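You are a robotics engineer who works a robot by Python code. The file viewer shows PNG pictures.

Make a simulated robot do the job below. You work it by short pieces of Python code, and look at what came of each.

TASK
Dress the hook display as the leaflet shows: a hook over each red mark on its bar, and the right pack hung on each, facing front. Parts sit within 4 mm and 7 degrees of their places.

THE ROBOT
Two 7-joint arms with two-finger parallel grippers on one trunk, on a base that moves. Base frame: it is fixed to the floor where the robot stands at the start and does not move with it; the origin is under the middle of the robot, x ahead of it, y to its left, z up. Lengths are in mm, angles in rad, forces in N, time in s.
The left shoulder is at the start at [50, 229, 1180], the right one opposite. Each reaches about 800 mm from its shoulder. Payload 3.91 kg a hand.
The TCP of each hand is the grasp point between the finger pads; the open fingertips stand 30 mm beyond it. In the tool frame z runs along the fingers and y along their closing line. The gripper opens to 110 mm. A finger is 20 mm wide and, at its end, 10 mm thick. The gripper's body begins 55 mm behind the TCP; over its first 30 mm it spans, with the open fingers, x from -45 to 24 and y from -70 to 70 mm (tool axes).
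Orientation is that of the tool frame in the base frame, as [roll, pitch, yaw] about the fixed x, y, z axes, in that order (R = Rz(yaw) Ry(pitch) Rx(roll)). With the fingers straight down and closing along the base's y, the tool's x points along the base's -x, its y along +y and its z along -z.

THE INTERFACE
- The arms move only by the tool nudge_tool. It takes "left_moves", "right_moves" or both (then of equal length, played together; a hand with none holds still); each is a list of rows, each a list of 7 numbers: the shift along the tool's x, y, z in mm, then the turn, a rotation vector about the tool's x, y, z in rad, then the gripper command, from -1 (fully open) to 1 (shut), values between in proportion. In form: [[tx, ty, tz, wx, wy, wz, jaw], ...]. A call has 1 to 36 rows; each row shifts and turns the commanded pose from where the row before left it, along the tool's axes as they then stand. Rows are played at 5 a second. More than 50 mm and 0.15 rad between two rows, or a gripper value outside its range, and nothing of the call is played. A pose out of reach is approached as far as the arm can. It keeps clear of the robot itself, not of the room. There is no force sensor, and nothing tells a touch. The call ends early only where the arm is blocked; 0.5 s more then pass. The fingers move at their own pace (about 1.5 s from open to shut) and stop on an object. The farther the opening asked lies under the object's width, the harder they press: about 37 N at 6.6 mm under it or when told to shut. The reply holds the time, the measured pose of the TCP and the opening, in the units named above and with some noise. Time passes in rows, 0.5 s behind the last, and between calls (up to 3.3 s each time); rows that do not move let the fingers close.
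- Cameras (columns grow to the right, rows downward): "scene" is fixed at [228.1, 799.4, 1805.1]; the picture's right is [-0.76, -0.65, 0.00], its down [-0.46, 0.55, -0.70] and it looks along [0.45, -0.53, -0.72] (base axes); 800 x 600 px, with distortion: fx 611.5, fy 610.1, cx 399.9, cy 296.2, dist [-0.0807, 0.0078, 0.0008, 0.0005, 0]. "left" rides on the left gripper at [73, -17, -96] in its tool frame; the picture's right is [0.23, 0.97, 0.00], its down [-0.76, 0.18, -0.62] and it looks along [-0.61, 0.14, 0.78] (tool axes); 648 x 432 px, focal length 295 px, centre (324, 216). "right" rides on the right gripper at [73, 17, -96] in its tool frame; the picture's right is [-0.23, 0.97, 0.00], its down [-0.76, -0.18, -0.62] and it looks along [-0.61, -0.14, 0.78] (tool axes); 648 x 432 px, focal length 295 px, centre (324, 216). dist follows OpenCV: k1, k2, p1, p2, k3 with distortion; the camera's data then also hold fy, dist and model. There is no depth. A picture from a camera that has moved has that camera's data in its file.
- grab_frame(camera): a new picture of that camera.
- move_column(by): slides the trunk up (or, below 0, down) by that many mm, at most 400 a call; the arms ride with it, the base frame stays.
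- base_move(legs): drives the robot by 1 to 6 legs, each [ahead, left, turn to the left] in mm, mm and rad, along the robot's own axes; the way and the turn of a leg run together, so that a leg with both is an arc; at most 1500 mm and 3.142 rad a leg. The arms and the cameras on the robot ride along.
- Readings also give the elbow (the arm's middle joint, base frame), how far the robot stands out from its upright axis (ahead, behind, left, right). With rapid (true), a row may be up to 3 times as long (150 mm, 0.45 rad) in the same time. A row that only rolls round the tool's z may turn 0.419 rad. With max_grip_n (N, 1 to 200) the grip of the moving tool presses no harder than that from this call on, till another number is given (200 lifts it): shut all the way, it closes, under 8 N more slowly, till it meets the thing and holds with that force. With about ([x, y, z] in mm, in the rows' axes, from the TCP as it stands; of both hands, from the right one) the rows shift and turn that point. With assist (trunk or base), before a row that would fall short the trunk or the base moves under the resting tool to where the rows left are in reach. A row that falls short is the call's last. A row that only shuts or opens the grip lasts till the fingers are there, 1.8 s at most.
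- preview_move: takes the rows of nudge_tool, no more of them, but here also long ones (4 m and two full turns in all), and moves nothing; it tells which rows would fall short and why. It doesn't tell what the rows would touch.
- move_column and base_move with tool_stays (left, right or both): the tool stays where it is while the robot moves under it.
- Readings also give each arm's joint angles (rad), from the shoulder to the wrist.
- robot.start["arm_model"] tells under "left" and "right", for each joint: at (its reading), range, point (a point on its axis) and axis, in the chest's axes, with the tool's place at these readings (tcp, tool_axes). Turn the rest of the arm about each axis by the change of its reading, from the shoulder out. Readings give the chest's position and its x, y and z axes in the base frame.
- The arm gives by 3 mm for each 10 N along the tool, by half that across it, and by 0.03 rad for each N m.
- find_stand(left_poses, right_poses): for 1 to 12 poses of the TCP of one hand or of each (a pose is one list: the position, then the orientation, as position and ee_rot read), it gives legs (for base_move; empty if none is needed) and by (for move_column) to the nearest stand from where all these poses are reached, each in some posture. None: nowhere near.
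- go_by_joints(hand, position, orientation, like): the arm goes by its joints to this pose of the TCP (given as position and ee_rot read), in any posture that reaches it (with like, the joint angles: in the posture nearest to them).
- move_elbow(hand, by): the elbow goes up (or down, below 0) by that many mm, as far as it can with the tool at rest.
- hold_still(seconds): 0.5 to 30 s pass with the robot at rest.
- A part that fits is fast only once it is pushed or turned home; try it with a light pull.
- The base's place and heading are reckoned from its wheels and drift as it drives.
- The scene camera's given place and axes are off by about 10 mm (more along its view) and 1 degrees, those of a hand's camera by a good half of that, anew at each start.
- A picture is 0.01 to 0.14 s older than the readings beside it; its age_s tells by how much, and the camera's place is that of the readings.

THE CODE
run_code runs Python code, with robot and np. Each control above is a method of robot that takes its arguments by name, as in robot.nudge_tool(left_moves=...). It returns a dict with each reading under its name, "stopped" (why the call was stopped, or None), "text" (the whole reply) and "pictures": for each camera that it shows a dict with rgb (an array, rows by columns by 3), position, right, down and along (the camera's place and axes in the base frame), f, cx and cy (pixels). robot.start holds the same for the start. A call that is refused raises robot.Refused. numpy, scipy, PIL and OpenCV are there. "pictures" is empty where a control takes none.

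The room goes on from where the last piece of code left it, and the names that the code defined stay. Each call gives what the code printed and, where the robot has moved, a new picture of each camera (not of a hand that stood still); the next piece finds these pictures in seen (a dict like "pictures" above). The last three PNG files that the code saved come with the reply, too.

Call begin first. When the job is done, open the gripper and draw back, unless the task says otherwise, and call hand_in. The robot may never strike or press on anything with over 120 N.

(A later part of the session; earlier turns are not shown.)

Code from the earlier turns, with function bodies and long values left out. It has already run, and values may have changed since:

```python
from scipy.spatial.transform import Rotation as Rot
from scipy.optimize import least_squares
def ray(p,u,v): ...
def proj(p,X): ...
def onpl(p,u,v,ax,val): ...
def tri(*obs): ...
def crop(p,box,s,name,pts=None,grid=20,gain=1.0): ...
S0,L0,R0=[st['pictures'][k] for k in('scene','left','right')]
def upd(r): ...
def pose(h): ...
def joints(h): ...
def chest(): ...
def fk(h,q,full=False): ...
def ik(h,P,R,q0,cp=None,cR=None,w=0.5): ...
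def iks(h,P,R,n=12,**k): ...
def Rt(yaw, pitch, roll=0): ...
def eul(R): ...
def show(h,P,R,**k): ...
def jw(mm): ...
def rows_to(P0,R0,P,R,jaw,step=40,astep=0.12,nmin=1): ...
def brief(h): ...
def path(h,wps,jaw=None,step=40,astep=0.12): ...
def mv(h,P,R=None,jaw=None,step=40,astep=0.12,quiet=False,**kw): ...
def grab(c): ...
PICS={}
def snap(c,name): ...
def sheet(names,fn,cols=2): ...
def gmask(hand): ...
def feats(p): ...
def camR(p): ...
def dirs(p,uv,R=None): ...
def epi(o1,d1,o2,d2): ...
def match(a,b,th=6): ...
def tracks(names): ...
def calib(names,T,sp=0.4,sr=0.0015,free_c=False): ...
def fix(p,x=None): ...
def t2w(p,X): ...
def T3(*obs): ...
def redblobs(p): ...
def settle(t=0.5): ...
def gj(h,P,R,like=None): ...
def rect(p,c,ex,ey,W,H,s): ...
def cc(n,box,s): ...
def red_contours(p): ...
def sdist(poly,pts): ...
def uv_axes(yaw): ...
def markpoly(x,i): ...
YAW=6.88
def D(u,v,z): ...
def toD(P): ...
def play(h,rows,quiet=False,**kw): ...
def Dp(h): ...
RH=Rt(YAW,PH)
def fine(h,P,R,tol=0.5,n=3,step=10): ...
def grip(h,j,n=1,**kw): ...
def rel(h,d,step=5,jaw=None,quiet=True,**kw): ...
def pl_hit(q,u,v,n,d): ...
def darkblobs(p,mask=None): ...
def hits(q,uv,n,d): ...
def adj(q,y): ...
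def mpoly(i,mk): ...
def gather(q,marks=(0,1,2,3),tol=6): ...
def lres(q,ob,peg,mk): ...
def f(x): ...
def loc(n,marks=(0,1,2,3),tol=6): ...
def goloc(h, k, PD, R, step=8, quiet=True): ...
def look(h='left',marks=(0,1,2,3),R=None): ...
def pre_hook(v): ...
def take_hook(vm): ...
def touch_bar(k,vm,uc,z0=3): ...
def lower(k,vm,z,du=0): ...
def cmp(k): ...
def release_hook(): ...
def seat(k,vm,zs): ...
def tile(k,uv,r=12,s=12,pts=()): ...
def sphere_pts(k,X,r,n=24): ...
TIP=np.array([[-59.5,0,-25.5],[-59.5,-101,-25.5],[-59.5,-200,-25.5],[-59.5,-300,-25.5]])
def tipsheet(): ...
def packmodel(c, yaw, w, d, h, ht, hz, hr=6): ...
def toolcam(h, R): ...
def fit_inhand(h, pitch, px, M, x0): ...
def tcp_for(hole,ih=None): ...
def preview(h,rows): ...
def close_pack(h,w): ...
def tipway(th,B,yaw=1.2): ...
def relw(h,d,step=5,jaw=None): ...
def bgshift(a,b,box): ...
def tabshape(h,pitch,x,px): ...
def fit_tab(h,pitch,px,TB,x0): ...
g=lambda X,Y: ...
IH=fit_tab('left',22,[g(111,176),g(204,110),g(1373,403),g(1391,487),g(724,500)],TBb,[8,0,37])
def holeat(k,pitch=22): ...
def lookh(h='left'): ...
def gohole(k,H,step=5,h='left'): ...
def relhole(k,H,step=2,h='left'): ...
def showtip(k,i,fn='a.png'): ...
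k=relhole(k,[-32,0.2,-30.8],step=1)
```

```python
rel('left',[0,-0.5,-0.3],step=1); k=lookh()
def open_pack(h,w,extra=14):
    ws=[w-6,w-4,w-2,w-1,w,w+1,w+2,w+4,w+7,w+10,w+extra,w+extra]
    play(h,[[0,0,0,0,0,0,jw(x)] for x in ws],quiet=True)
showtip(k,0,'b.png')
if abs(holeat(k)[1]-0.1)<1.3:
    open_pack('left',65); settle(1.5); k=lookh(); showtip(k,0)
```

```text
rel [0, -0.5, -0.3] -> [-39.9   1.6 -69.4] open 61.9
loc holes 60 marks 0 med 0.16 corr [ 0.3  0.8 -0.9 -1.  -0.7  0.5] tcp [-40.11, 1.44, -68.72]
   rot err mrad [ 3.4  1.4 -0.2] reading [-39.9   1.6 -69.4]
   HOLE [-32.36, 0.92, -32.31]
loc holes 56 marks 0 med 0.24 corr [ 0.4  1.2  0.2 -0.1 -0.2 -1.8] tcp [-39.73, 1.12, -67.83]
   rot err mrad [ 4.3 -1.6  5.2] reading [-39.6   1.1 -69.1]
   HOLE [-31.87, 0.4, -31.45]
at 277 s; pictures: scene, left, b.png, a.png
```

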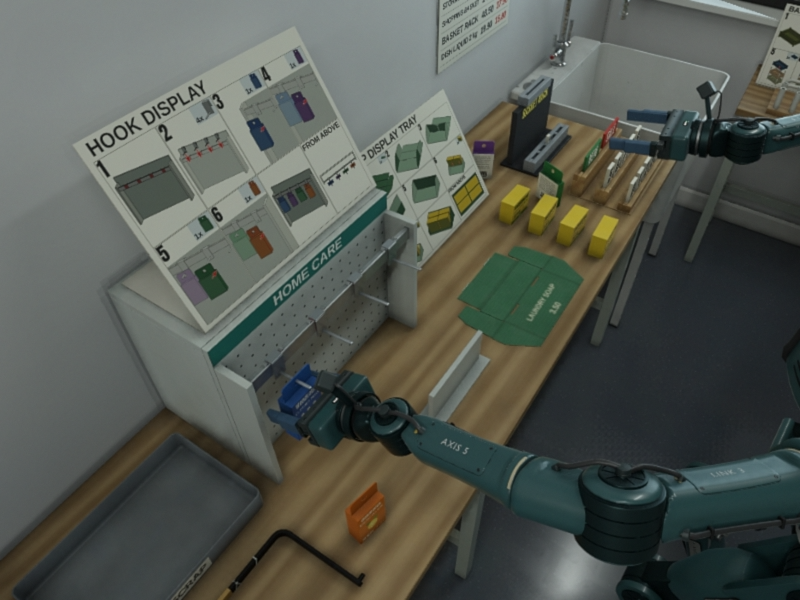

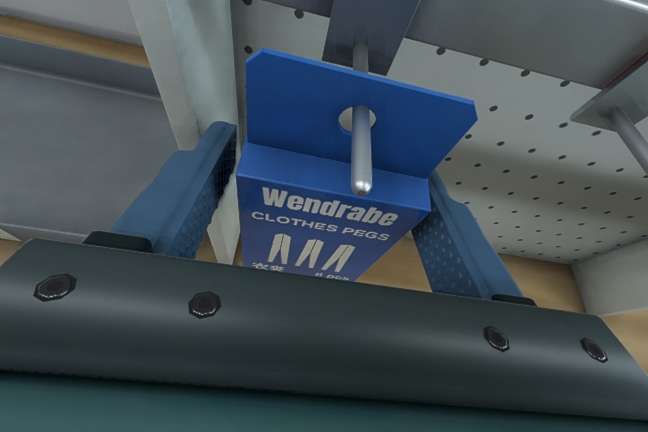

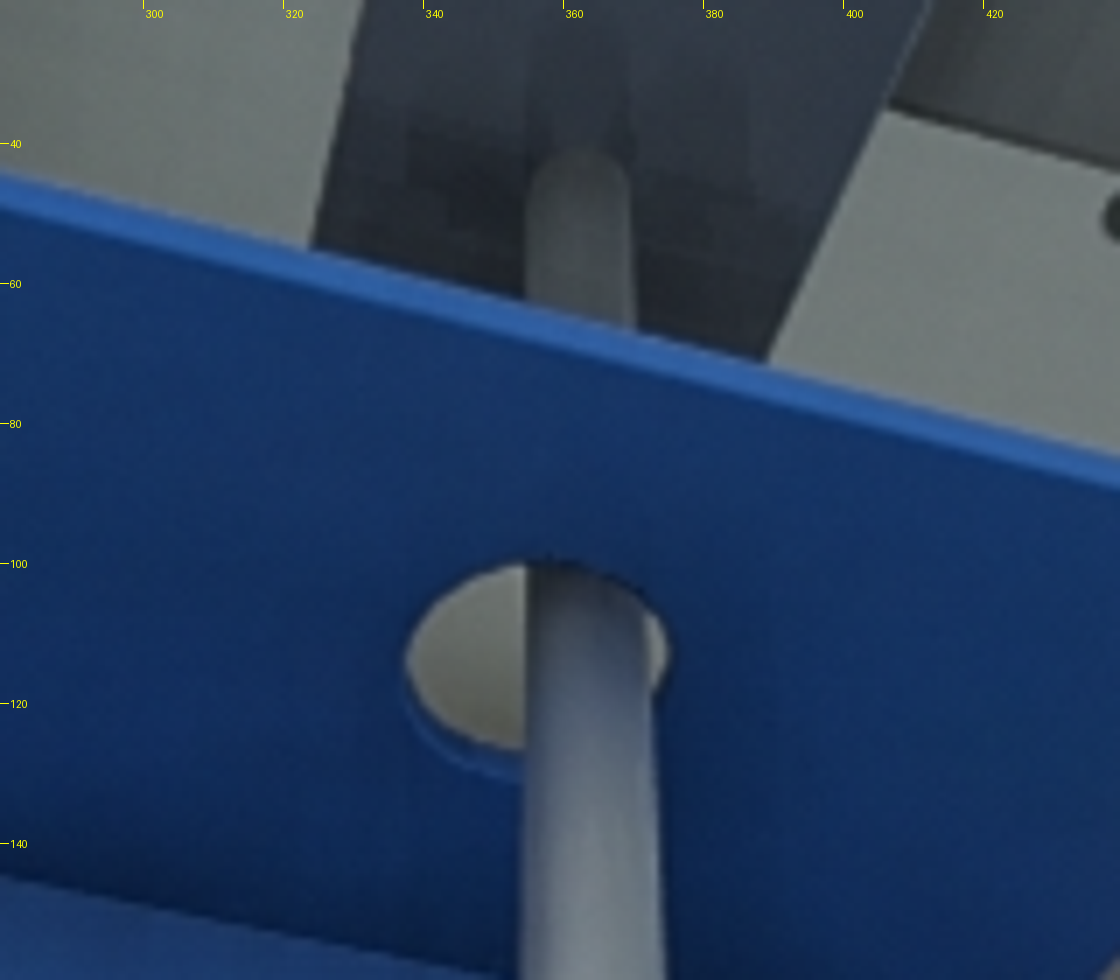

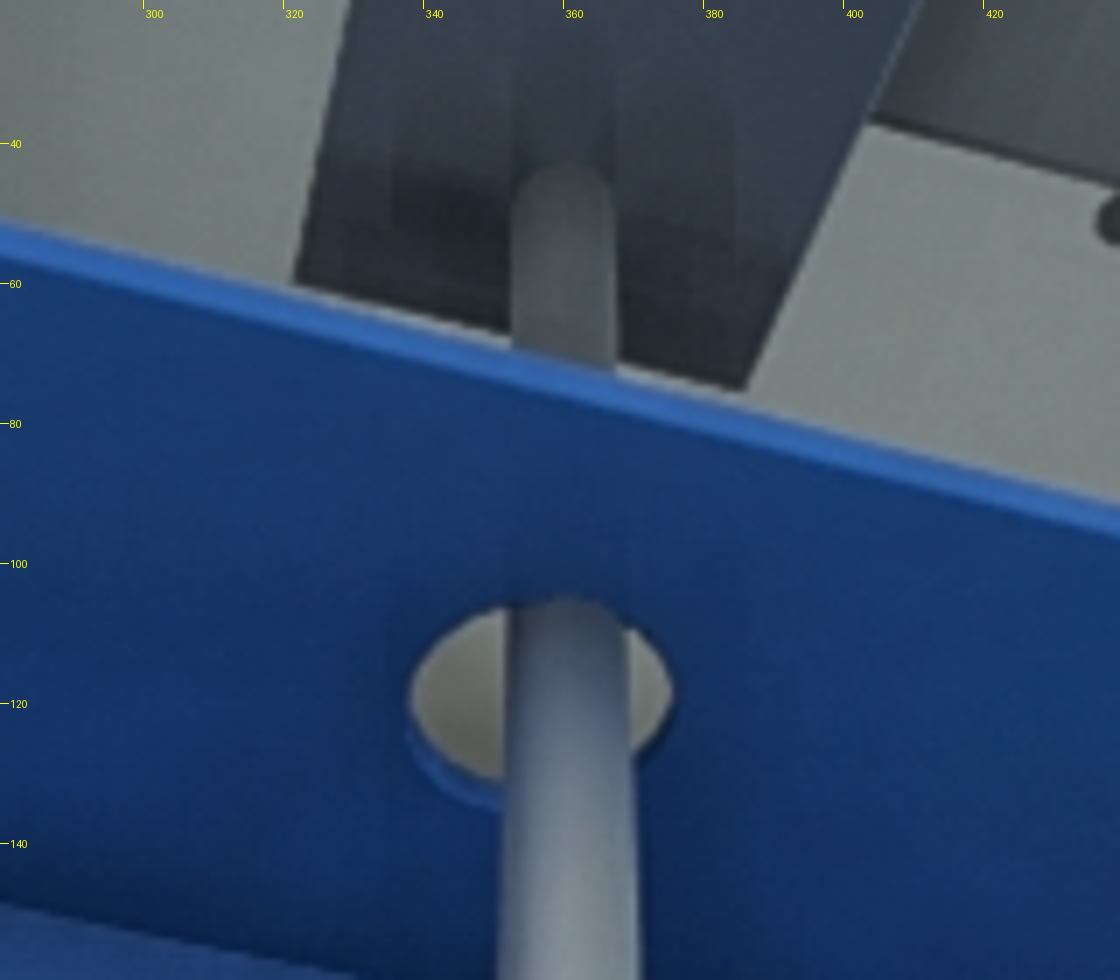

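```python
K_b1=k
rel('left',[-45,0,0],step=5); rel('left',[-25,0,35],step=10); settle(1.0); K_b2=look(marks=())
crop(K_b1,(225,25,495,145),5.5,'a.png'); crop(K_b2,(240,20,460,240),5.5,'b.png')
```

```text
rel [-45, 0, 0] -> [-84.4   0.8 -67.6] open 78.9
rel [-25, 0, 35] -> [-110.5    1.3  -33.9] open 78.9
loc holes 83 marks 0 med 0.13 corr [-0.5  0.5  0.4 -1.7 -0.2 -3.2] tcp [-109.71, 1.65, -32.89]
at 282 s; pictures: scene, left, a.png, b.png
```

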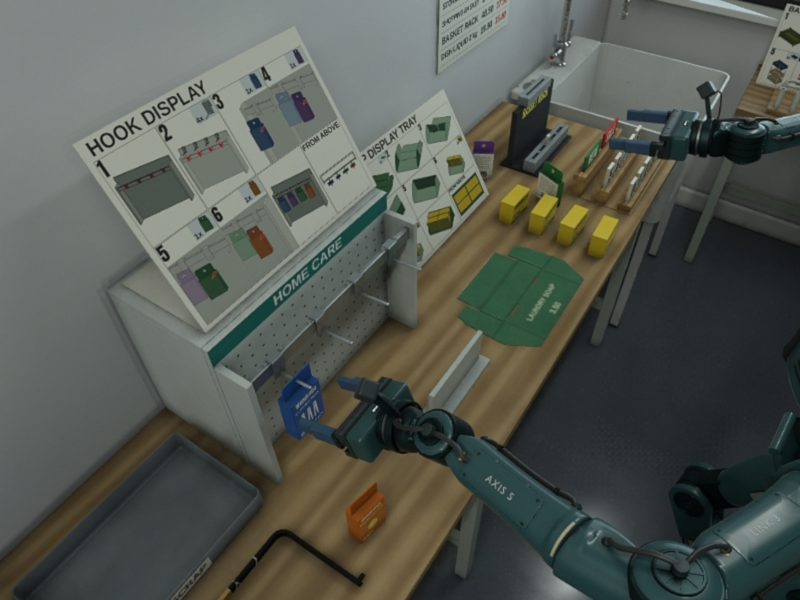

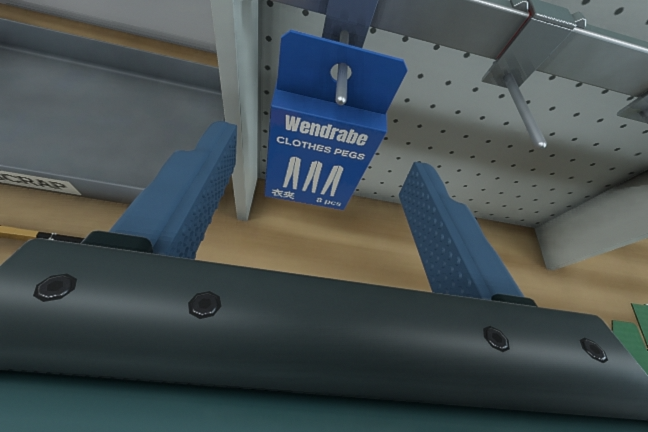

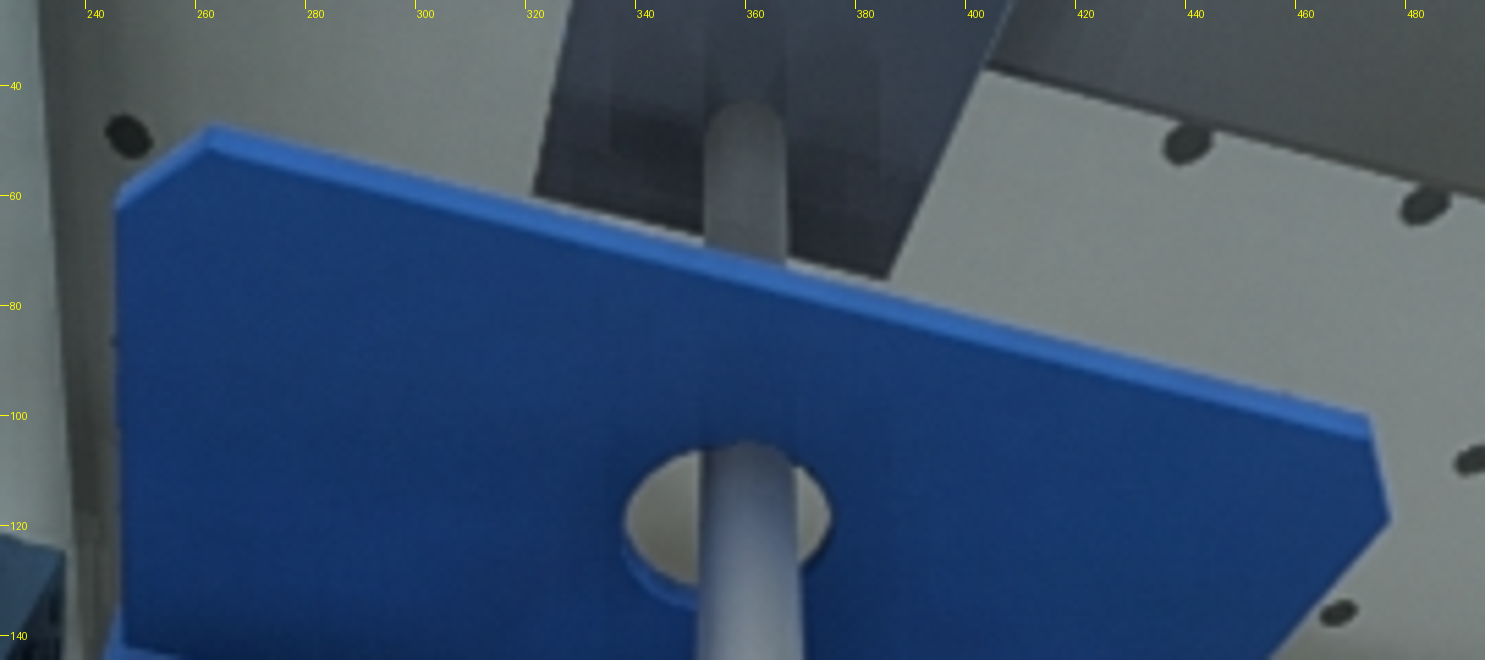

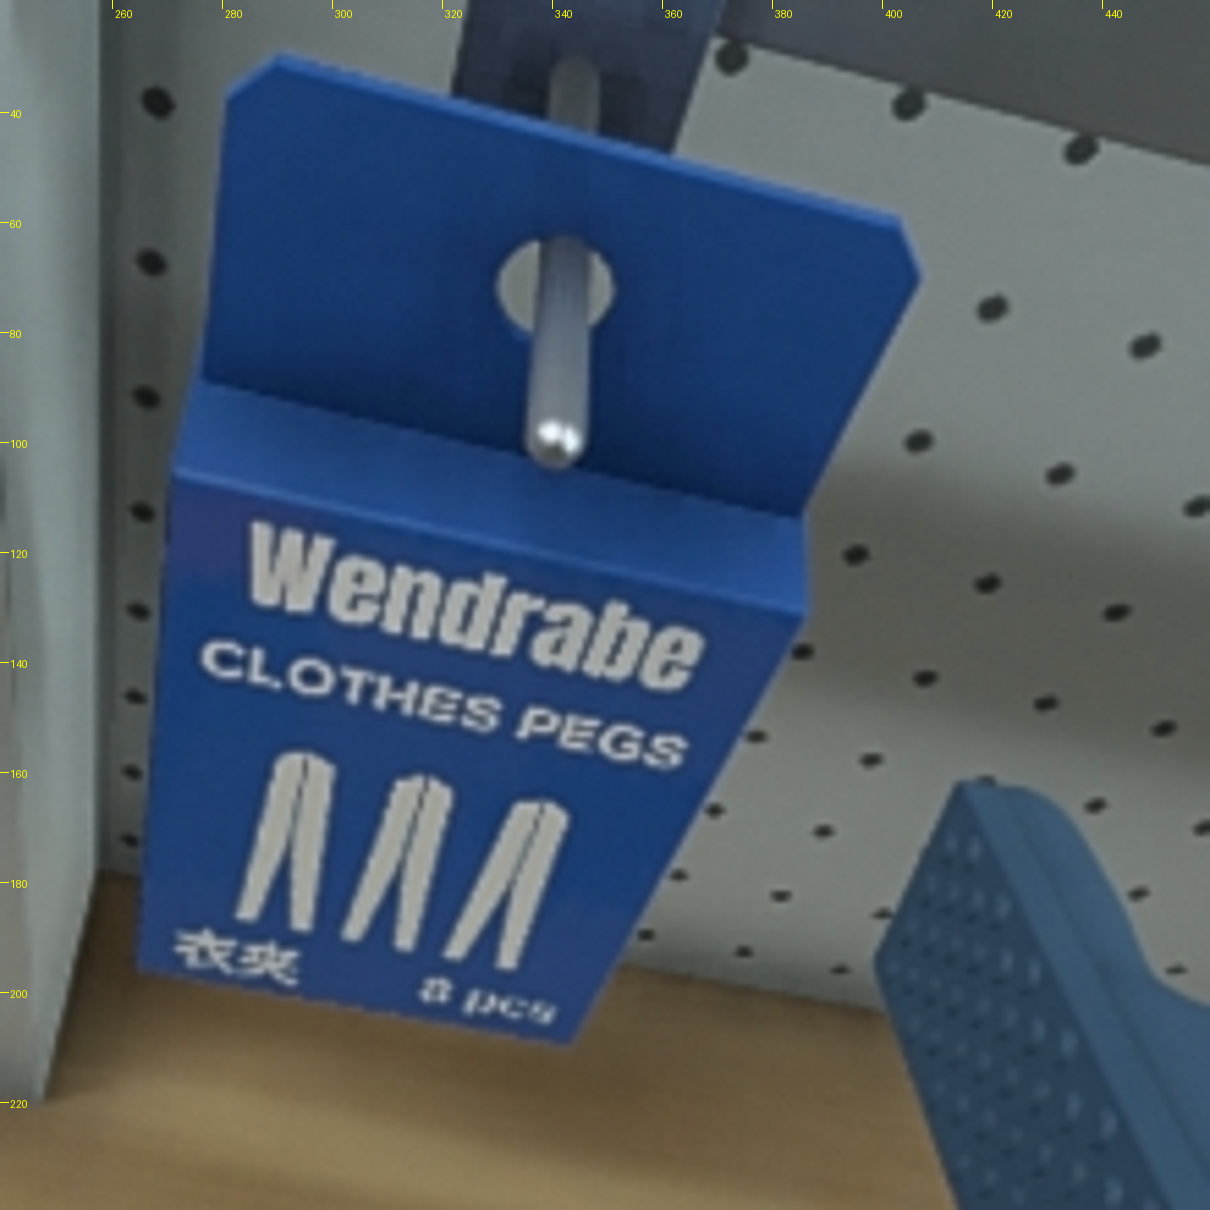

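```python
g1=lambda X,Y:(K_b1,*cc('',(225,25),5.5)(X,Y)[1:]);g2=lambda X,Y:(K_b2,*cc('',(240,20),5.5)(X,Y)[1:])
for p1,p2 in zip([(115,210),(206,148),(1370,441),(1392,521)],[(226,102),(278,63),(901,227),(921,280)]):
    X,e=tri(g1(*p1),g2(*p2));print(toD(X),e)
# park the left hand clear of the display
mv('left',[520,430,1130],Rt(7,20),step=20)
for n,box in (('R3',(370,20,560,240)),('R4',(300,50,490,250))): crop(PICS[n],box,4,n+'.png')
crop(PICS['R5'],(450,30,648,230),4,'a.png')
```

```text
[-33.5  31.5 -22.7] [0.1 0.1]
[-35.1  27.3 -17.6] [0. 0.]
[-34.6 -27.  -18.5] [0.1 0.1]
[-35.  -30.7 -22.3] [0.1 0.1]
t 283.7 left P [ 519.6  429.1 1131.5] z [0.931, 0.11, -0.348] y [0.119, -0.993, 0.003] open 78.9 q [2.06, 1.57, -2.02, 2.08, 0.62, -0.73, -2.06] elb [73.5, 538.4, 1188.1] chest [-0.2, 0.6, 1183.6]
at 284 s; pictures: scene, left, R3.png, R4.png, a.png
```

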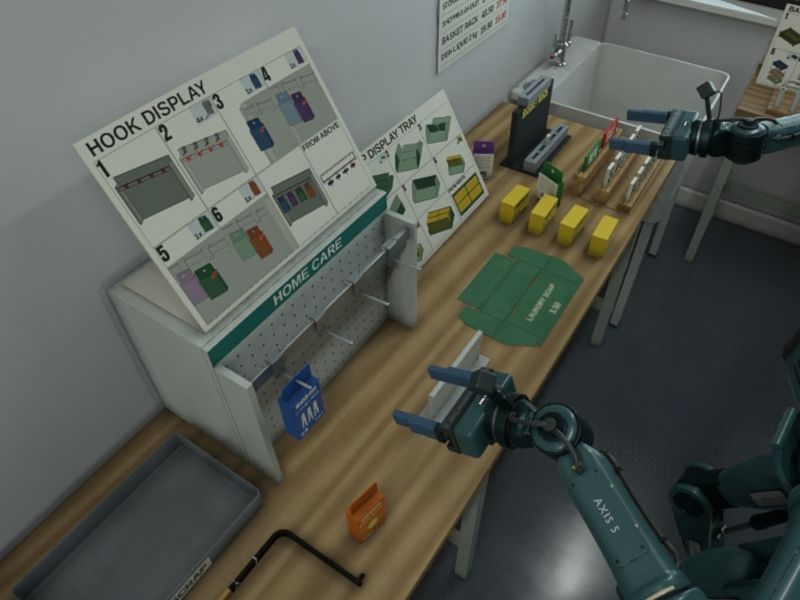

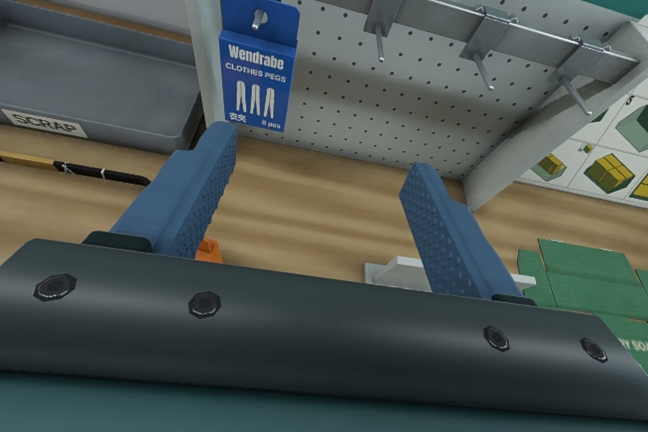

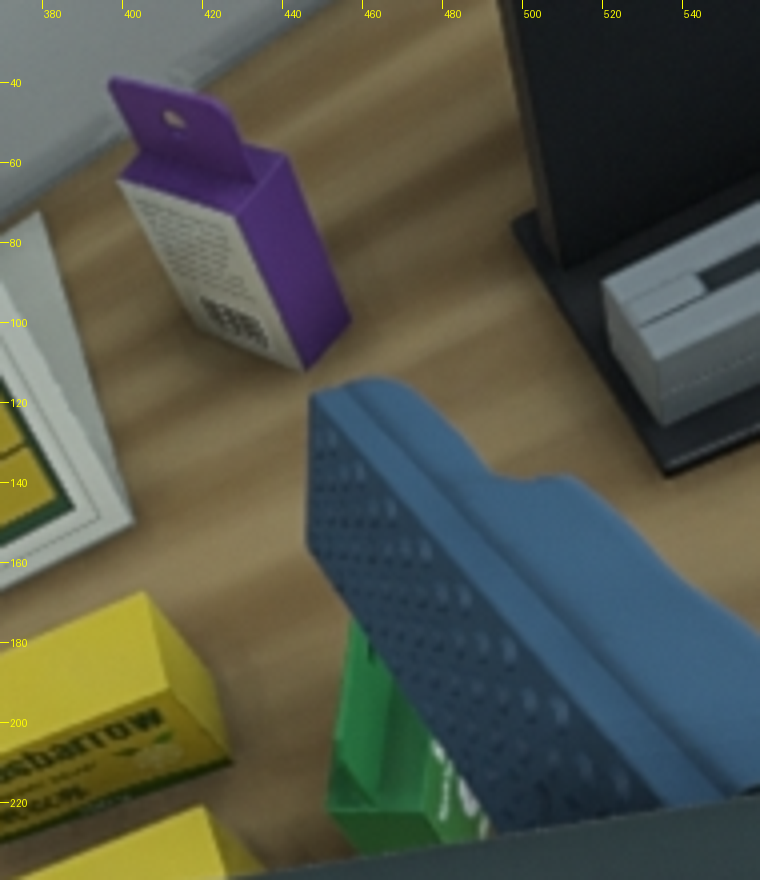

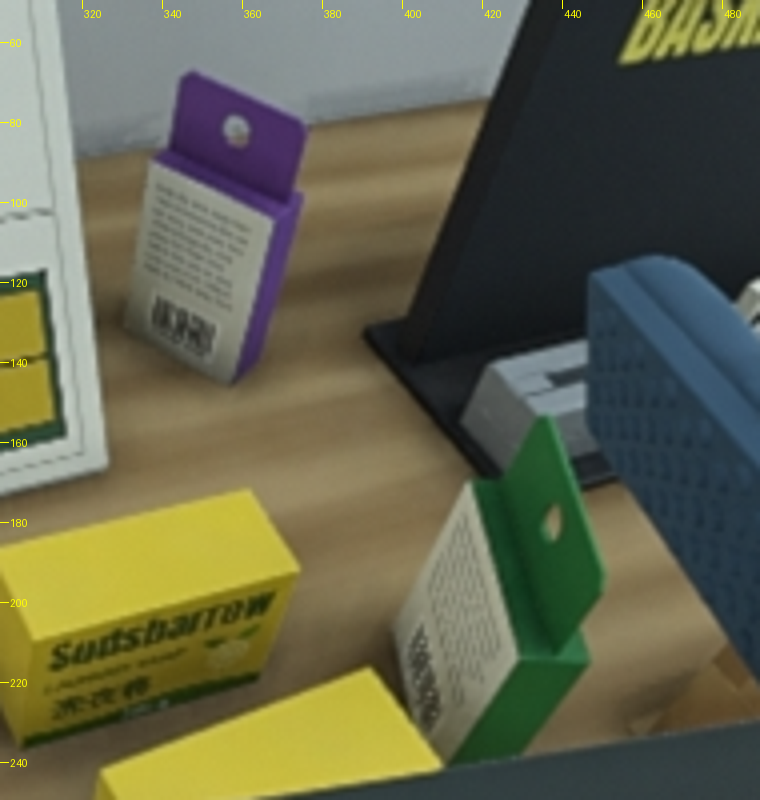

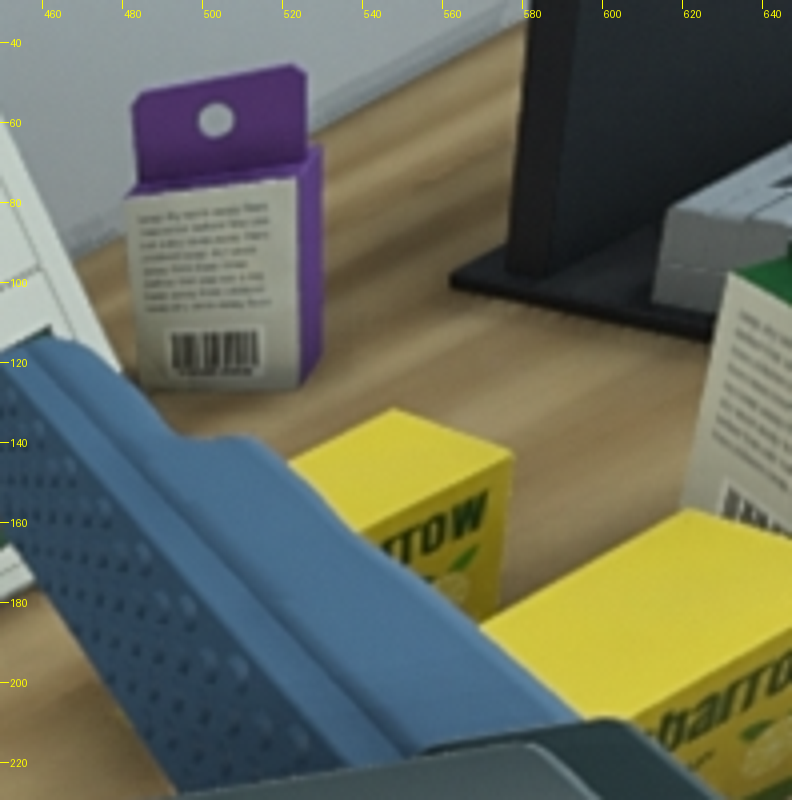

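```python
a=cc('R3',(370,20),4);b=cc('R4',(300,50),4);c_=cc('R5',(450,30),4)
for nm,ob in (('pur back TL',[a(119,181),b(152,160),c_(127,198)]),('pur back TR',[a(235,217),b(274,222),c_(297,177)]),('pur back BR',[a(304,372),b(232,385),c_(301,388)]),('pur front BR',[a(351,320),b(258,358),c_(323,358)]),('pur front TR',[a(288,155),b(303,195),c_(323,146)]),('pur hole',[a(175,119),b(236,131),c_(216,120)]),
  ('sign base BL',[a(512,224),b(363,331),c_(450,275)]),('leaflet BR',[a(135,523),b(108,467)]),('yellow1 top back R',[a(145,592),b(250,490),c_(394,408)]),('yellow1 top front R',[a(168,688),b(299,571),c_(513,453)]),('yellow2 top back R',[a(204,806),b(371,667),c_(688,508)]),
  ('green back TL',[b(470,483),c_(729,271)]),('green back TR',[a(327,806),b(518,658)])):
    X,e=T3(*ob);print(nm,X,e)
print('soap leaflet TR',T3(('R2',362,6),('R1',457,45),('R6',583,78)))
print('sign top L',T3(('R2',483,89),('R1',559,113),('R4',433,36)))
print('sign slot top L',T3(('R2',524,64),('R1',596,92),('R4',467,12)))
print('wall',onpl(fix('R4'),*b(480,102)[1:],2,850),onpl(fix('R4'),*b(80,160)[1:],2,850))
```

```text
pur back TL [1003.1 -366.3  929.1] [0.1 0.5 0.4]
pur back TR [ 960.4 -399.3  928.6] [0.4 1.3 1. ]
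pur back BR [ 959.5 -399.   851.1] [0.8 0.7 0.1]
pur front BR [ 974.7 -417.7  849.5] [0.9 0.2 0.7]
pur front TR [ 974.9 -418.   928.2] [0.4 0.9 0.5]
pur hole [ 990.5 -391.9  947.2] [1.4 1.4 0.1]
sign base BL [ 980.6 -470.6  854.2] [0.9 1.8 0.9]
leaflet BR [ 922.4 -331.3  852.4] [0.7 0.7]
yellow1 top back R [ 850.6 -348.8  909.2] [0.5 1.3 0.9]
yellow1 top front R [ 815.7 -351.3  908.7] [0.7 1.3 0.6]
yellow2 top back R [ 776.2 -356.6  909.3] [0.5 1.  0.5]
green back TL [ 820.1 -404.2  930.3] [1.1 1.1]
green back TR [ 760.6 -390.3  924.2] [1.1 1.1]
soap leaflet TR (array([1073.2, -313.5, 1113.6]), array([1.7, 1.1, 1.9]))
sign top L (array([ 969.6, -475.8, 1014.9]), array([1.6, 2.1, 1.2]))
sign slot top L (array([ 979.1, -522.7, 1039.3]), array([1.9, 1.6, 1. ]))
wall [1157.9 -631.1  850. ] [1131.3 -385.4  850. ]
at 284 s; pictures: none, as the robot has not moved
```

```python
q=toolcam('left',np.eye(3))
for nm,uv in (('rail L',(38,240)),('rail R',(603,315))):
    print(nm,[onpl(q,*uv,2,z) for z in (-55,-60)],onpl(q,*uv,0,24))
# register the scene camera to known points
obs=[(D(5,0,-8),(276,360)),(D(5,-100,-8),(318,319)),(D(5,-200,-8),(356,281)),(D(5,-300,-8),(390,247)),([541,510,850],(385,517)),([723.5,571.1,850],(282,482)),([576.5,324.6,852],(416.5,419)),([990.5,-391.9,947.2],(483.3,145.3)),([922.4,-331.3,852],(488.5,194)),([1073.2,-313.5,1113.6],(443,89.5)),([787,587.6,1168.4],(206,351)),([838.4,158,1169.5],(385.5,193)),([435.4,416.7,865.3],(472,513)),([980.6,-470.6,854],(500.5,163.5))]
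X=np.array([o[0] for o in obs],float);uv=np.array([o[1] for o in obs],float)
s=least_squares(lambda y:np.r_[(proj(adj(S0,y),X)-uv).ravel(),y[:3]/15,y[3:]/.02],np.zeros(6),x_scale=[1,1,1,.002,.002,.002],loss='soft_l1');print(s.x*[1,1,1,1000,1000,1000],s.fun[:-6]);SY=s.x
def sc(p=None): return adj(grab('scene') if p is None else p,SY)
S=sc()
for nm,uv in (('leg1 foot',(461,576)),('leg2 foot',(596,344)),('sink leg',(613,326)),('sink leg2',(652,253))): print(nm,onpl(S,*uv,2,0))
for nm,uv in (('chassis a',(617,590)),('chassis b',(670,495))): print(nm,[onpl(S,*uv,2,z) for z in(100,200,300,400)])
print('table right corner',onpl(S,679,154,2,850))
crop(S,(430,230,800,600),3.5,'a.png',gain=1.6)
crop(R0,(0,0,648,300),2.4,'b.png',gain=1.4)
```

```text
rail L [array([ 20.7, -55.1, -55. ]), array([ 26.9, -49.6, -60. ])] [ 24.  -52.2 -57.6]
rail R [array([ 21.8,  56.5, -55. ]), array([ 27.8,  46.3, -60. ])] [ 24.   52.7 -56.8]
[  6.5  15.9  17.3   3.3 -11.    7.3] [-1.6 -0.2 -1.1 -0.8 -1.2  0.1 -1.2  0.9  0.4  1.9  1.5 -3.1 21.7 13.3  0.2 -0.2 -0.1  0.4 -0.  -1.4  3.8 -0.7  1.1  0.2 -0.6  0.2 -0.8 -0. ]
leg1 foot [526.9 231.7   0. ]
leg2 foot [ 652.9 -809.7    0. ]
sink leg [ 645.2 -937.7    0. ]
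sink leg2 [  712.  -1454.5     0. ]
chassis a [array([160.1,  23.8, 100. ]), array([164.3,  69.8, 200. ]), array([168.5, 115.8, 300. ]), array([172.7, 161.8, 400. ])]
chassis b [array([ 166.9, -331.7,  100. ]), array([ 170.7, -265. ,  200. ]), array([ 174.5, -198.4,  300. ]), array([ 178.3, -131.8,  400. ])]
table right corner [ 611.9 -862.7  850. ]
at 284 s; pictures: a.png, b.png
```

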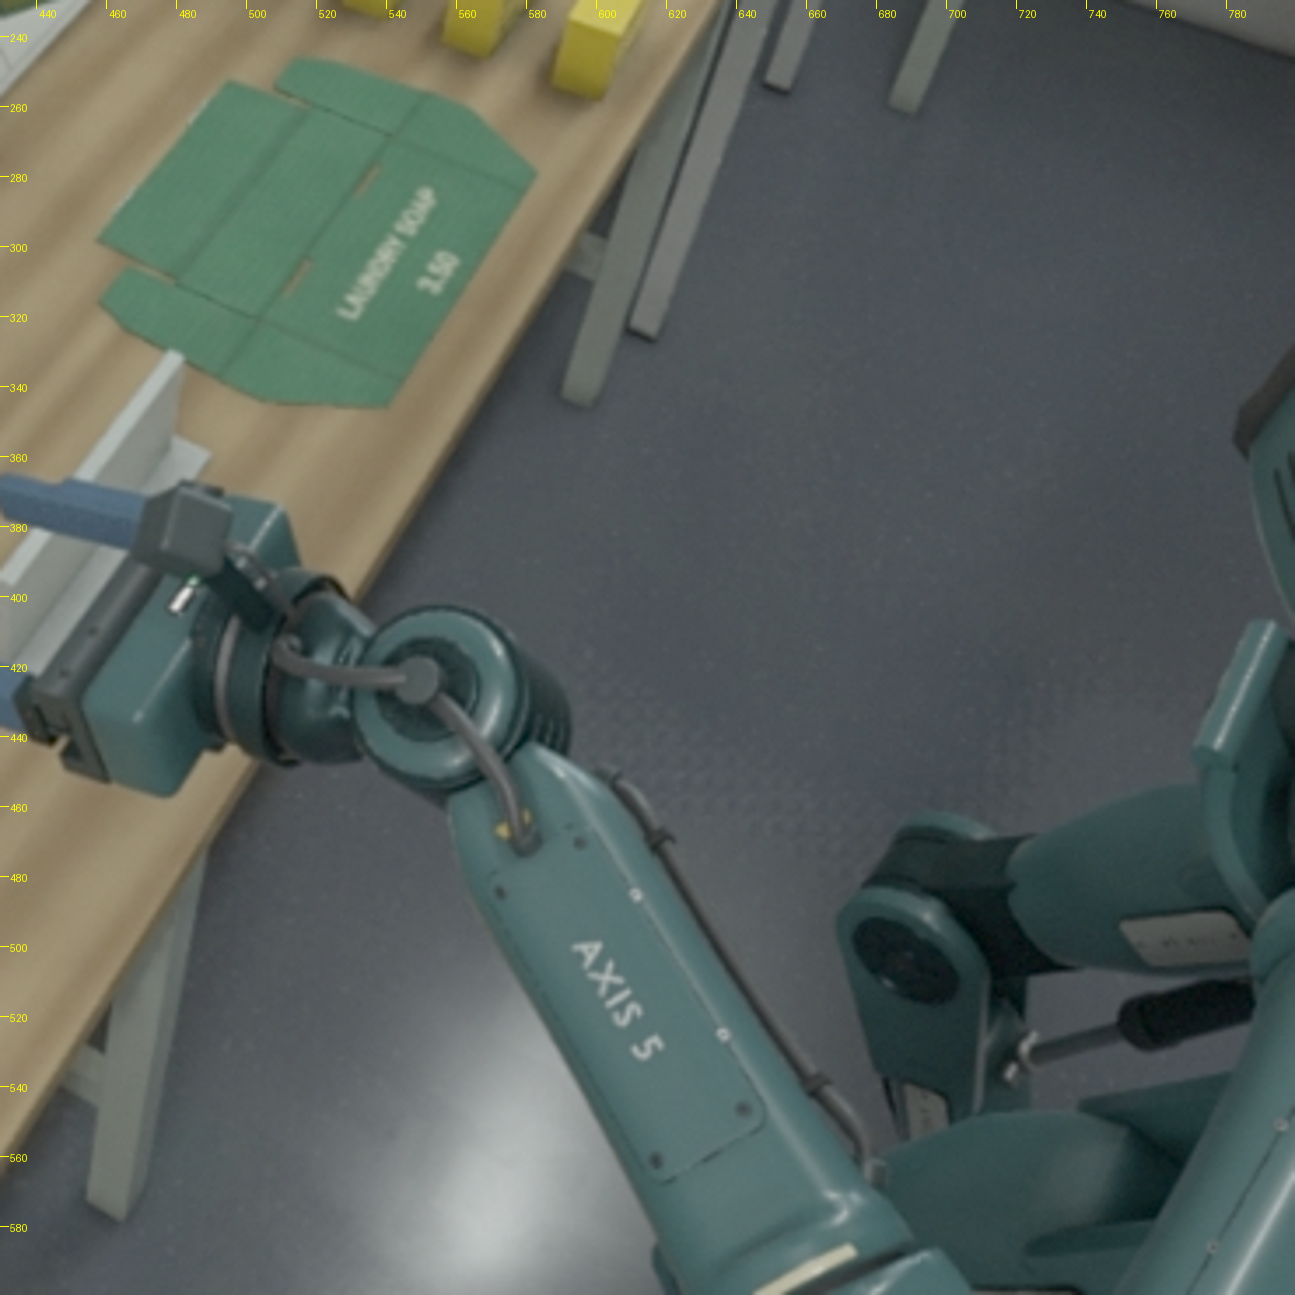

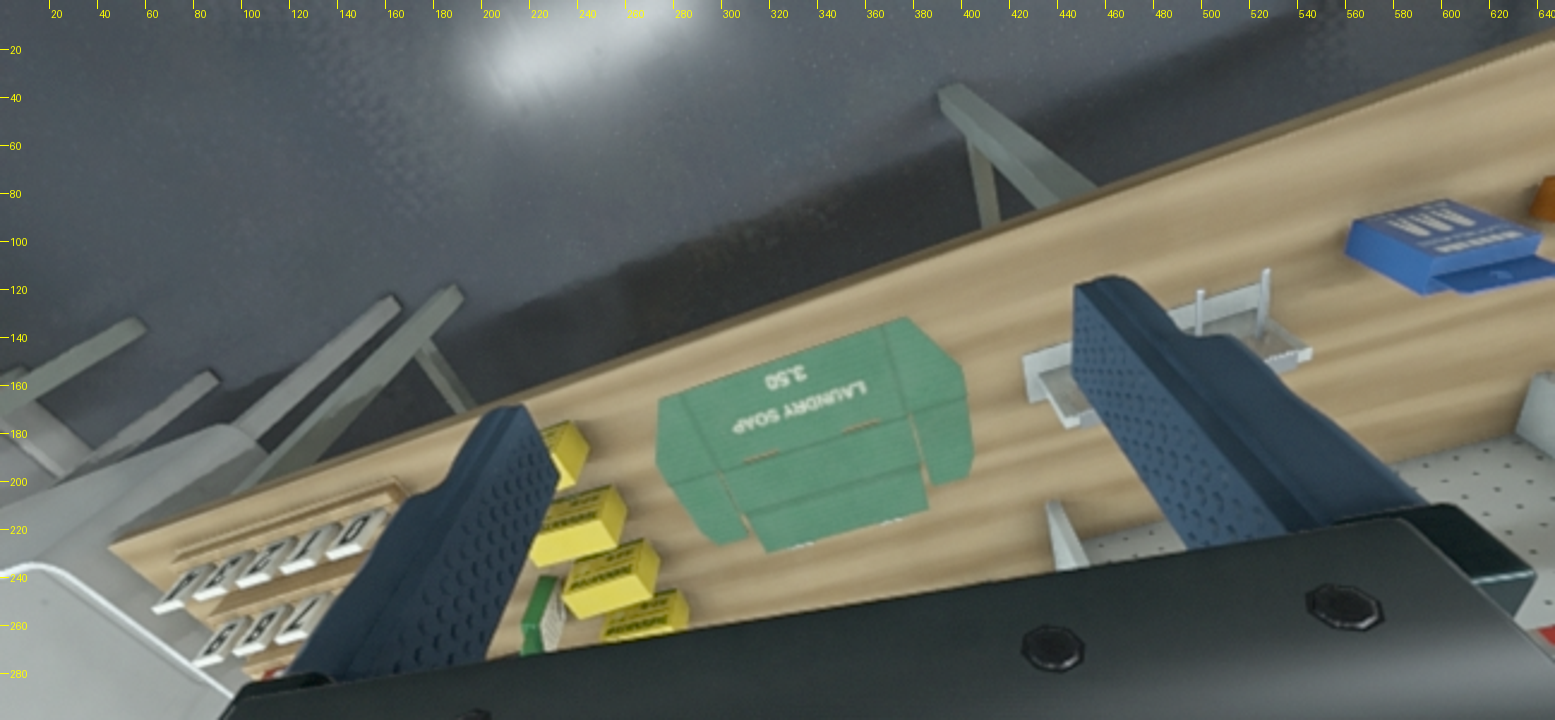

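```python
for nm,uv in (('pelvis',(772,443)),('pelvis2',(788,408)),('chest',(783,352)),('knee',(669,493)),('shin',(685,550))): print(nm,[onpl(S,*uv,1,y) for y in(-150,-75,0,75)])
def Rdown(xh):
    # fingers down, tool x (camera side) at heading xh
    a=np.radians(xh);x=np.array([np.cos(a),np.sin(a),0]);z=np.array([0,0,-1.]);return np.array([x,np.cross(z,x),z]).T
def stand(u,v,hd,z=1180):
    P=D(u,v,0);P[2]=z;return dict(cp=P,cR=Rot.from_euler('z',YAW+hd,degrees=True).as_matrix())
SP=stand(-575,-740,25);SL=stand(-600,-120,0);print(SP['cp'],SL['cp'])
print('purple');show('right',[984,-396,942],Rdown(217.4),**SP)
print('green');show('right',[787,-409,942],Rdown(167),**SP)
print('lane');show('right',[585,412,945],Rdown(97),**SL)
print('left grasp');show('left',[577,411,915],RH,**SL)
print('left hook2');show('left',D(-40,-100,-65),RH,**SL)
```

```text
pelvis [array([  72.7, -150. ,  736.5]), array([ 85.1, -75. , 820.8]), array([ 97.5,   0. , 905.1]), array([109.9,  75. , 989.4])]
pelvis2 [array([  89.4, -150. ,  847.9]), array([100.5, -75. , 923.5]), array([111.7,   0. , 999.2]), array([ 122.8,   75. , 1074.8])]
chest [array([ 152.7, -150. ,  969.6]), array([ 158.9,  -75. , 1035.8]), array([ 165.1,    0. , 1102. ]), array([ 171.3,   75. , 1168.2])]
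knee [array([ 181.8, -150. ,  378. ]), array([185.8, -75. , 490.1]), array([189.7,   0. , 602.2]), array([193.7,  75. , 714.4])]
shin [array([  68.7, -150. ,  184.1]), array([ 81.4, -75. , 311.3]), array([ 94.1,   0. , 438.5]), array([106.9,  75. , 565.7])]
[ 259.3 -288.6 1180. ] [ 160.2  323.9 1180. ]
purple
right [1.64, 0.03, 1.93, 0.9, 1.29, 1.34, 2.16] marg 0.44 elbow [ 700.5 -318.4 1195.3] wrist [ 984. -396. 1132.]
right [1.48, 0.0, 1.58, 0.9, -1.51, -1.51, -1.0] marg 0.41 elbow [ 696.1 -311.7 1152.6] wrist [ 983.9 -396.  1132. ]
right [1.37, 0.02, 1.34, 0.9, 1.87, 1.62, 2.16] marg 0.38 elbow [ 694.1 -316.9 1122.5] wrist [ 984. -396. 1132.]
right [1.26, 0.86, -1.09, 0.9, 1.26, -1.63, -0.11] marg 0.38 elbow [ 717.5 -535.1 1121.4] wrist [ 983.9 -396.1 1132. ]
right [1.31, 0.03, 1.22, 0.9, -1.14, -1.68, -0.96] marg 0.33 elbow [ 693.4 -322.5 1107.6] wrist [ 983.9 -396.  1132. ]
right [1.14, 0.8, -0.8, 0.9, -2.09, 1.72, 2.99] marg 0.01 elbow [ 714.4 -524.6 1097.5] wrist [ 984. -396. 1132.]
green
right [1.31, 1.38, -1.43, 1.97, -1.66, 1.48, -1.77] marg 0.53 elbow [ 645.5 -672.5 1162.4] wrist [ 787.  -408.9 1132. ]
right [-0.65, 2.06, 0.25, 1.97, -1.36, 1.01, -1.8] marg 0.50 elbow [ 656.5 -630.8 1287.4] wrist [ 787.  -408.9 1132. ]
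right [-0.67, 2.04, 0.27, 1.97, 1.77, -1.04, 1.35] marg 0.49 elbow [ 656.2 -634.7 1281.6] wrist [ 786.9 -409.  1132. ]
right [0.66, 1.3, -0.69, 1.97, -1.77, 1.64, -1.8] marg 0.36 elbow [ 638.7 -669.9 1113.8] wrist [ 787. -409. 1132.]
right [0.61, 1.28, -0.62, 1.97, 1.35, -1.67, 1.34] marg 0.34 elbow [ 637.6 -668.8 1106.9] wrist [ 786.9 -409.  1132. ]
lane
right [1.53, 0.14, -1.66, 1.53, -1.61, 1.47, -0.18] marg 0.54 elbow [ 547.3  115.4 1165.3] wrist [ 585.   412.1 1135. ]
right [1.42, 0.15, -1.52, 1.53, 1.42, -1.59, 2.95] marg 0.05 elbow [ 544.1  114.2 1133. ] wrist [ 585.  412. 1135.]
left grasp
left [-0.04, 0.06, -0.78, 2.1, -0.79, -1.14, -2.37] marg 0.41 elbow [185.  562.2 869.5] wrist [402.1 389.9 986.2]
left [0.27, 0.29, -1.07, 2.1, -0.67, -1.41, -2.07] marg 0.41 elbow [262.9 639.  891.4] wrist [402.1 389.9 986.2]
left [0.22, 0.26, -1.02, 2.1, 2.45, 1.37, 1.03] marg 0.41 elbow [249.9 628.8 885.4] wrist [402.1 389.9 986.2]
left hook2
left [1.42, 0.35, -1.58, 1.86, 0.23, -1.5, -1.58] marg 0.51 elbow [ 463.7  680.8 1134.1] wrist [ 538.9  389.8 1125.1]
left [0.79, 0.14, -0.9, 1.86, -0.22, -1.5, -2.24] marg 0.50 elbow [406.7 612.6 972.3] wrist [ 538.9  389.8 1125. ]
left [1.12, 0.31, -1.26, 1.86, 0.03, -1.54, -1.87] marg 0.47 elbow [ 444.4  666.1 1053.5] wrist [ 538.9  389.8 1125.1]
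left [0.57, -0.09, -0.64, 1.86, 2.72, 1.4, 0.58] marg 0.15 elbow [365.2 538.3 929.6] wrist [ 538.9  389.7 1125. ]
left [1.72, 0.3, -1.91, 1.86, -2.73, 1.41, 1.85] marg 0.13 elbow [ 470.4  667.5 1217.5] wrist [ 538.9  389.7 1125. ]
at 284 s; pictures: none, as the robot has not moved
```

```python
mv('left',[450,380,1270],Rt(7,25),step=25)
rows=path('right',[([470,-250,1200],Rt(0,55)),([430,-250,1170],Rdown(-15)),([430,-250,1170],Rdown(-90)),([430,-250,1170],Rdown(-174.5))],step=30,astep=0.13,jaw=jw(50))
print(len(rows));preview('right',rows)
play('right',rows)
```

```text
t 285.4 left P [ 448.8  380.3 1269.1] z [0.901, 0.111, -0.419] y [0.122, -0.993, -0.001] open 78.9 q [2.28, 1.51, -1.66, 2.21, 1.14, -1.26, -2.29] elb [82.1, 537.7, 1207.1] chest [-0.3, 0.3, 1183.6]
36
every row is in reach
t 293.2 right P [ 430.8 -249.9 1170.9] z [0.0, -0.002, -1.0] y [-0.1, 0.995, -0.002] open 50.5 q [2.45, 0.82, -2.17, 1.76, 2.13, -1.58, 0.66] elb [201.8, -445.8, 1348.0] chest [-0.6, -0.1, 1184.7]
at 293 s; pictures: scene, right, left
```

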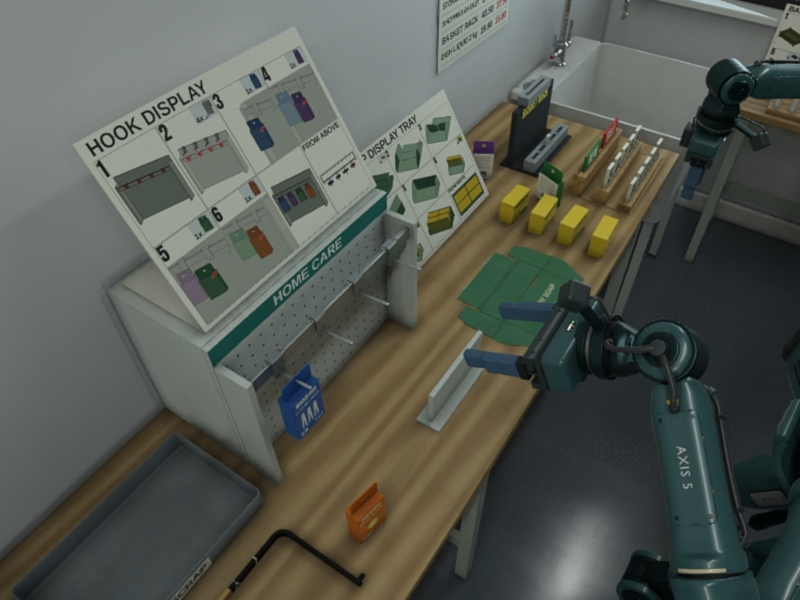

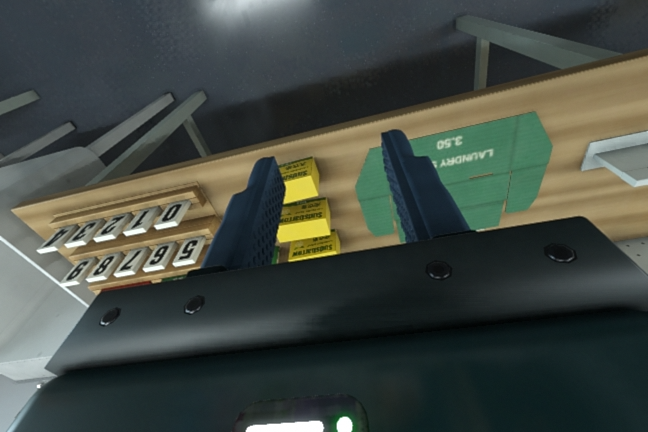

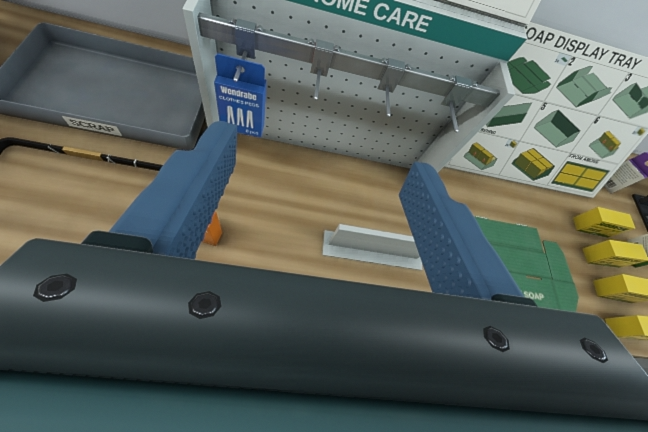

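```python
def basepose():
    cp,cR=chest();return cp[0],cp[1],np.arctan2(cR[1,0],cR[0,0])
def drive(legs):
    r=upd(robot.base_move(legs=[[float(x) for x in l] for l in legs]))
    print([l for l in r['text'].split('\n') if not l.startswith(('left_j','right_j','left_ee','right_ee'))]); print('base',np.round(basepose(),3).tolist()); return r
def leg_to(x,y):
    bx,by,h=basepose();dx,dy=x-bx,y-by
    return [dx*np.cos(h)+dy*np.sin(h),-dx*np.sin(h)+dy*np.cos(h),0]
drive([[150,-300,0],[0,0,0.557]]);
```

```text
['time_s: 297.8', 'left_position: [323.5, 260.7, 1268.3]', 'left_opening: 78.9', 'left_elbow: [-69.8, 193.6, 1209.2]', 'right_position: [647.1, -280.4, 1170.8]', 'right_opening: 50.5', 'right_elbow: [562.6, -568.5, 1346.3]', 'trunk travel left (down, up): [-404.0, 99.0]', 'robot x, y, heading: [151.9, -302.7, 0.566]', 'stands out: [485.0, 295.0, 600.0, 517.0]', 'chest position: [150.3, -301.6, 1184.3]', 'chest axes: [[0.8431, 0.5377, 0.0001], [-0.5377, 0.8431, -0.0005], [-0.0004, 0.0004, 1.0]]']
base [150.3, -301.6, 0.568]
at 298 s; pictures: scene, right, left
```

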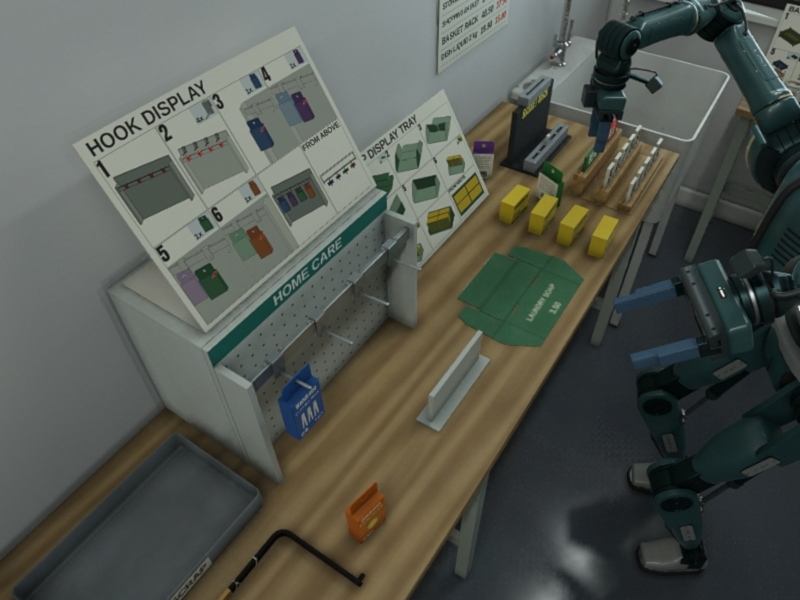

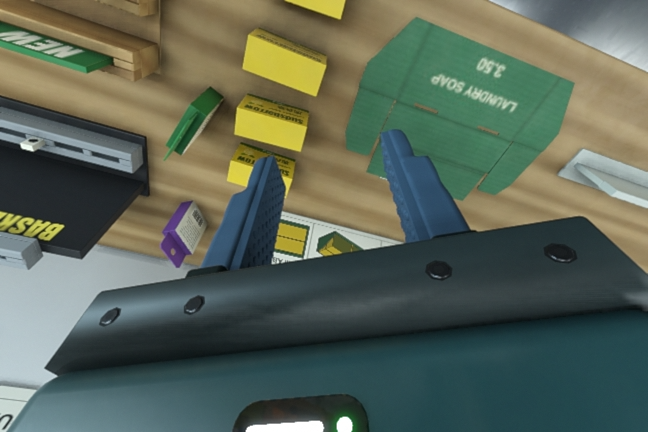

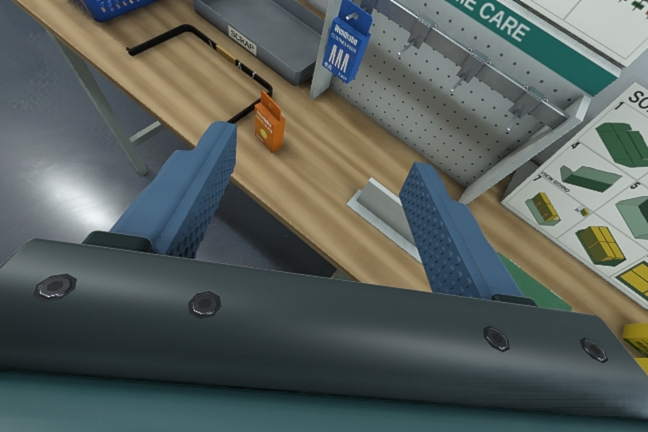

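```python
drive([leg_to(265,-289)])
RP=Rdown(217.4)
mv('right',[860,-400,1090],RP,step=20); settle(); p=snap('right','Q1')
mv('right',[945,-410,1065],RP,step=15); settle(); p2=snap('right','Q2')
PU=dict(c=[989,-392,850],yaw=127.4,w=54.3,d=24,h=78.5,ht=111,hz=97,hr=5.5)
crop(p,(150,20,490,290),4,'a.png',pts=proj(fix(p),packmodel(**PU)));crop(p2,(150,20,490,290),4,'b.png',pts=proj(fix(p2),packmodel(**PU)))
```

```text
['time_s: 299.5', 'left_position: [436.3, 272.7, 1270.9]', 'left_opening: 78.9', 'left_elbow: [42.4, 204.8, 1208.8]', 'right_position: [761.9, -266.8, 1169.8]', 'right_opening: 50.5', 'right_elbow: [675.3, -555.2, 1349.9]', 'trunk travel left (down, up): [-404.0, 99.0]', 'robot x, y, heading: [266.0, -288.1, 0.565]', 'stands out: [485.0, 295.0, 600.0, 518.0]', 'chest position: [263.7, -288.1, 1183.0]', 'chest axes: [[0.8421, 0.5393, 0.0003], [-0.5393, 0.8421, -0.0002], [-0.0004, 0.0, 1.0]]']
base [263.7, -288.1, 0.57]
t 302.1 right P [ 859.3 -399.4 1090. ] z [-0.003, 0.0, -1.0] y [-0.605, 0.796, 0.002] open 50.5 q [2.26, 1.19, -2.15, 1.65, 1.82, -1.62, 0.31] elb [670.9, -632.5, 1261.3] chest [264.1, -289.2, 1185.1]
t 304.5 right P [ 945.7 -411.5 1064.2] z [-0.005, 0.001, -1.0] y [-0.606, 0.795, 0.004] open 50.5 q [2.06, 1.03, -2.13, 1.22, 1.85, -1.54, 0.03] elb [703.4, -586.5, 1255.5] chest [264.0, -289.3, 1185.1]
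at 305 s; pictures: scene, right, left, a.png, b.png
```

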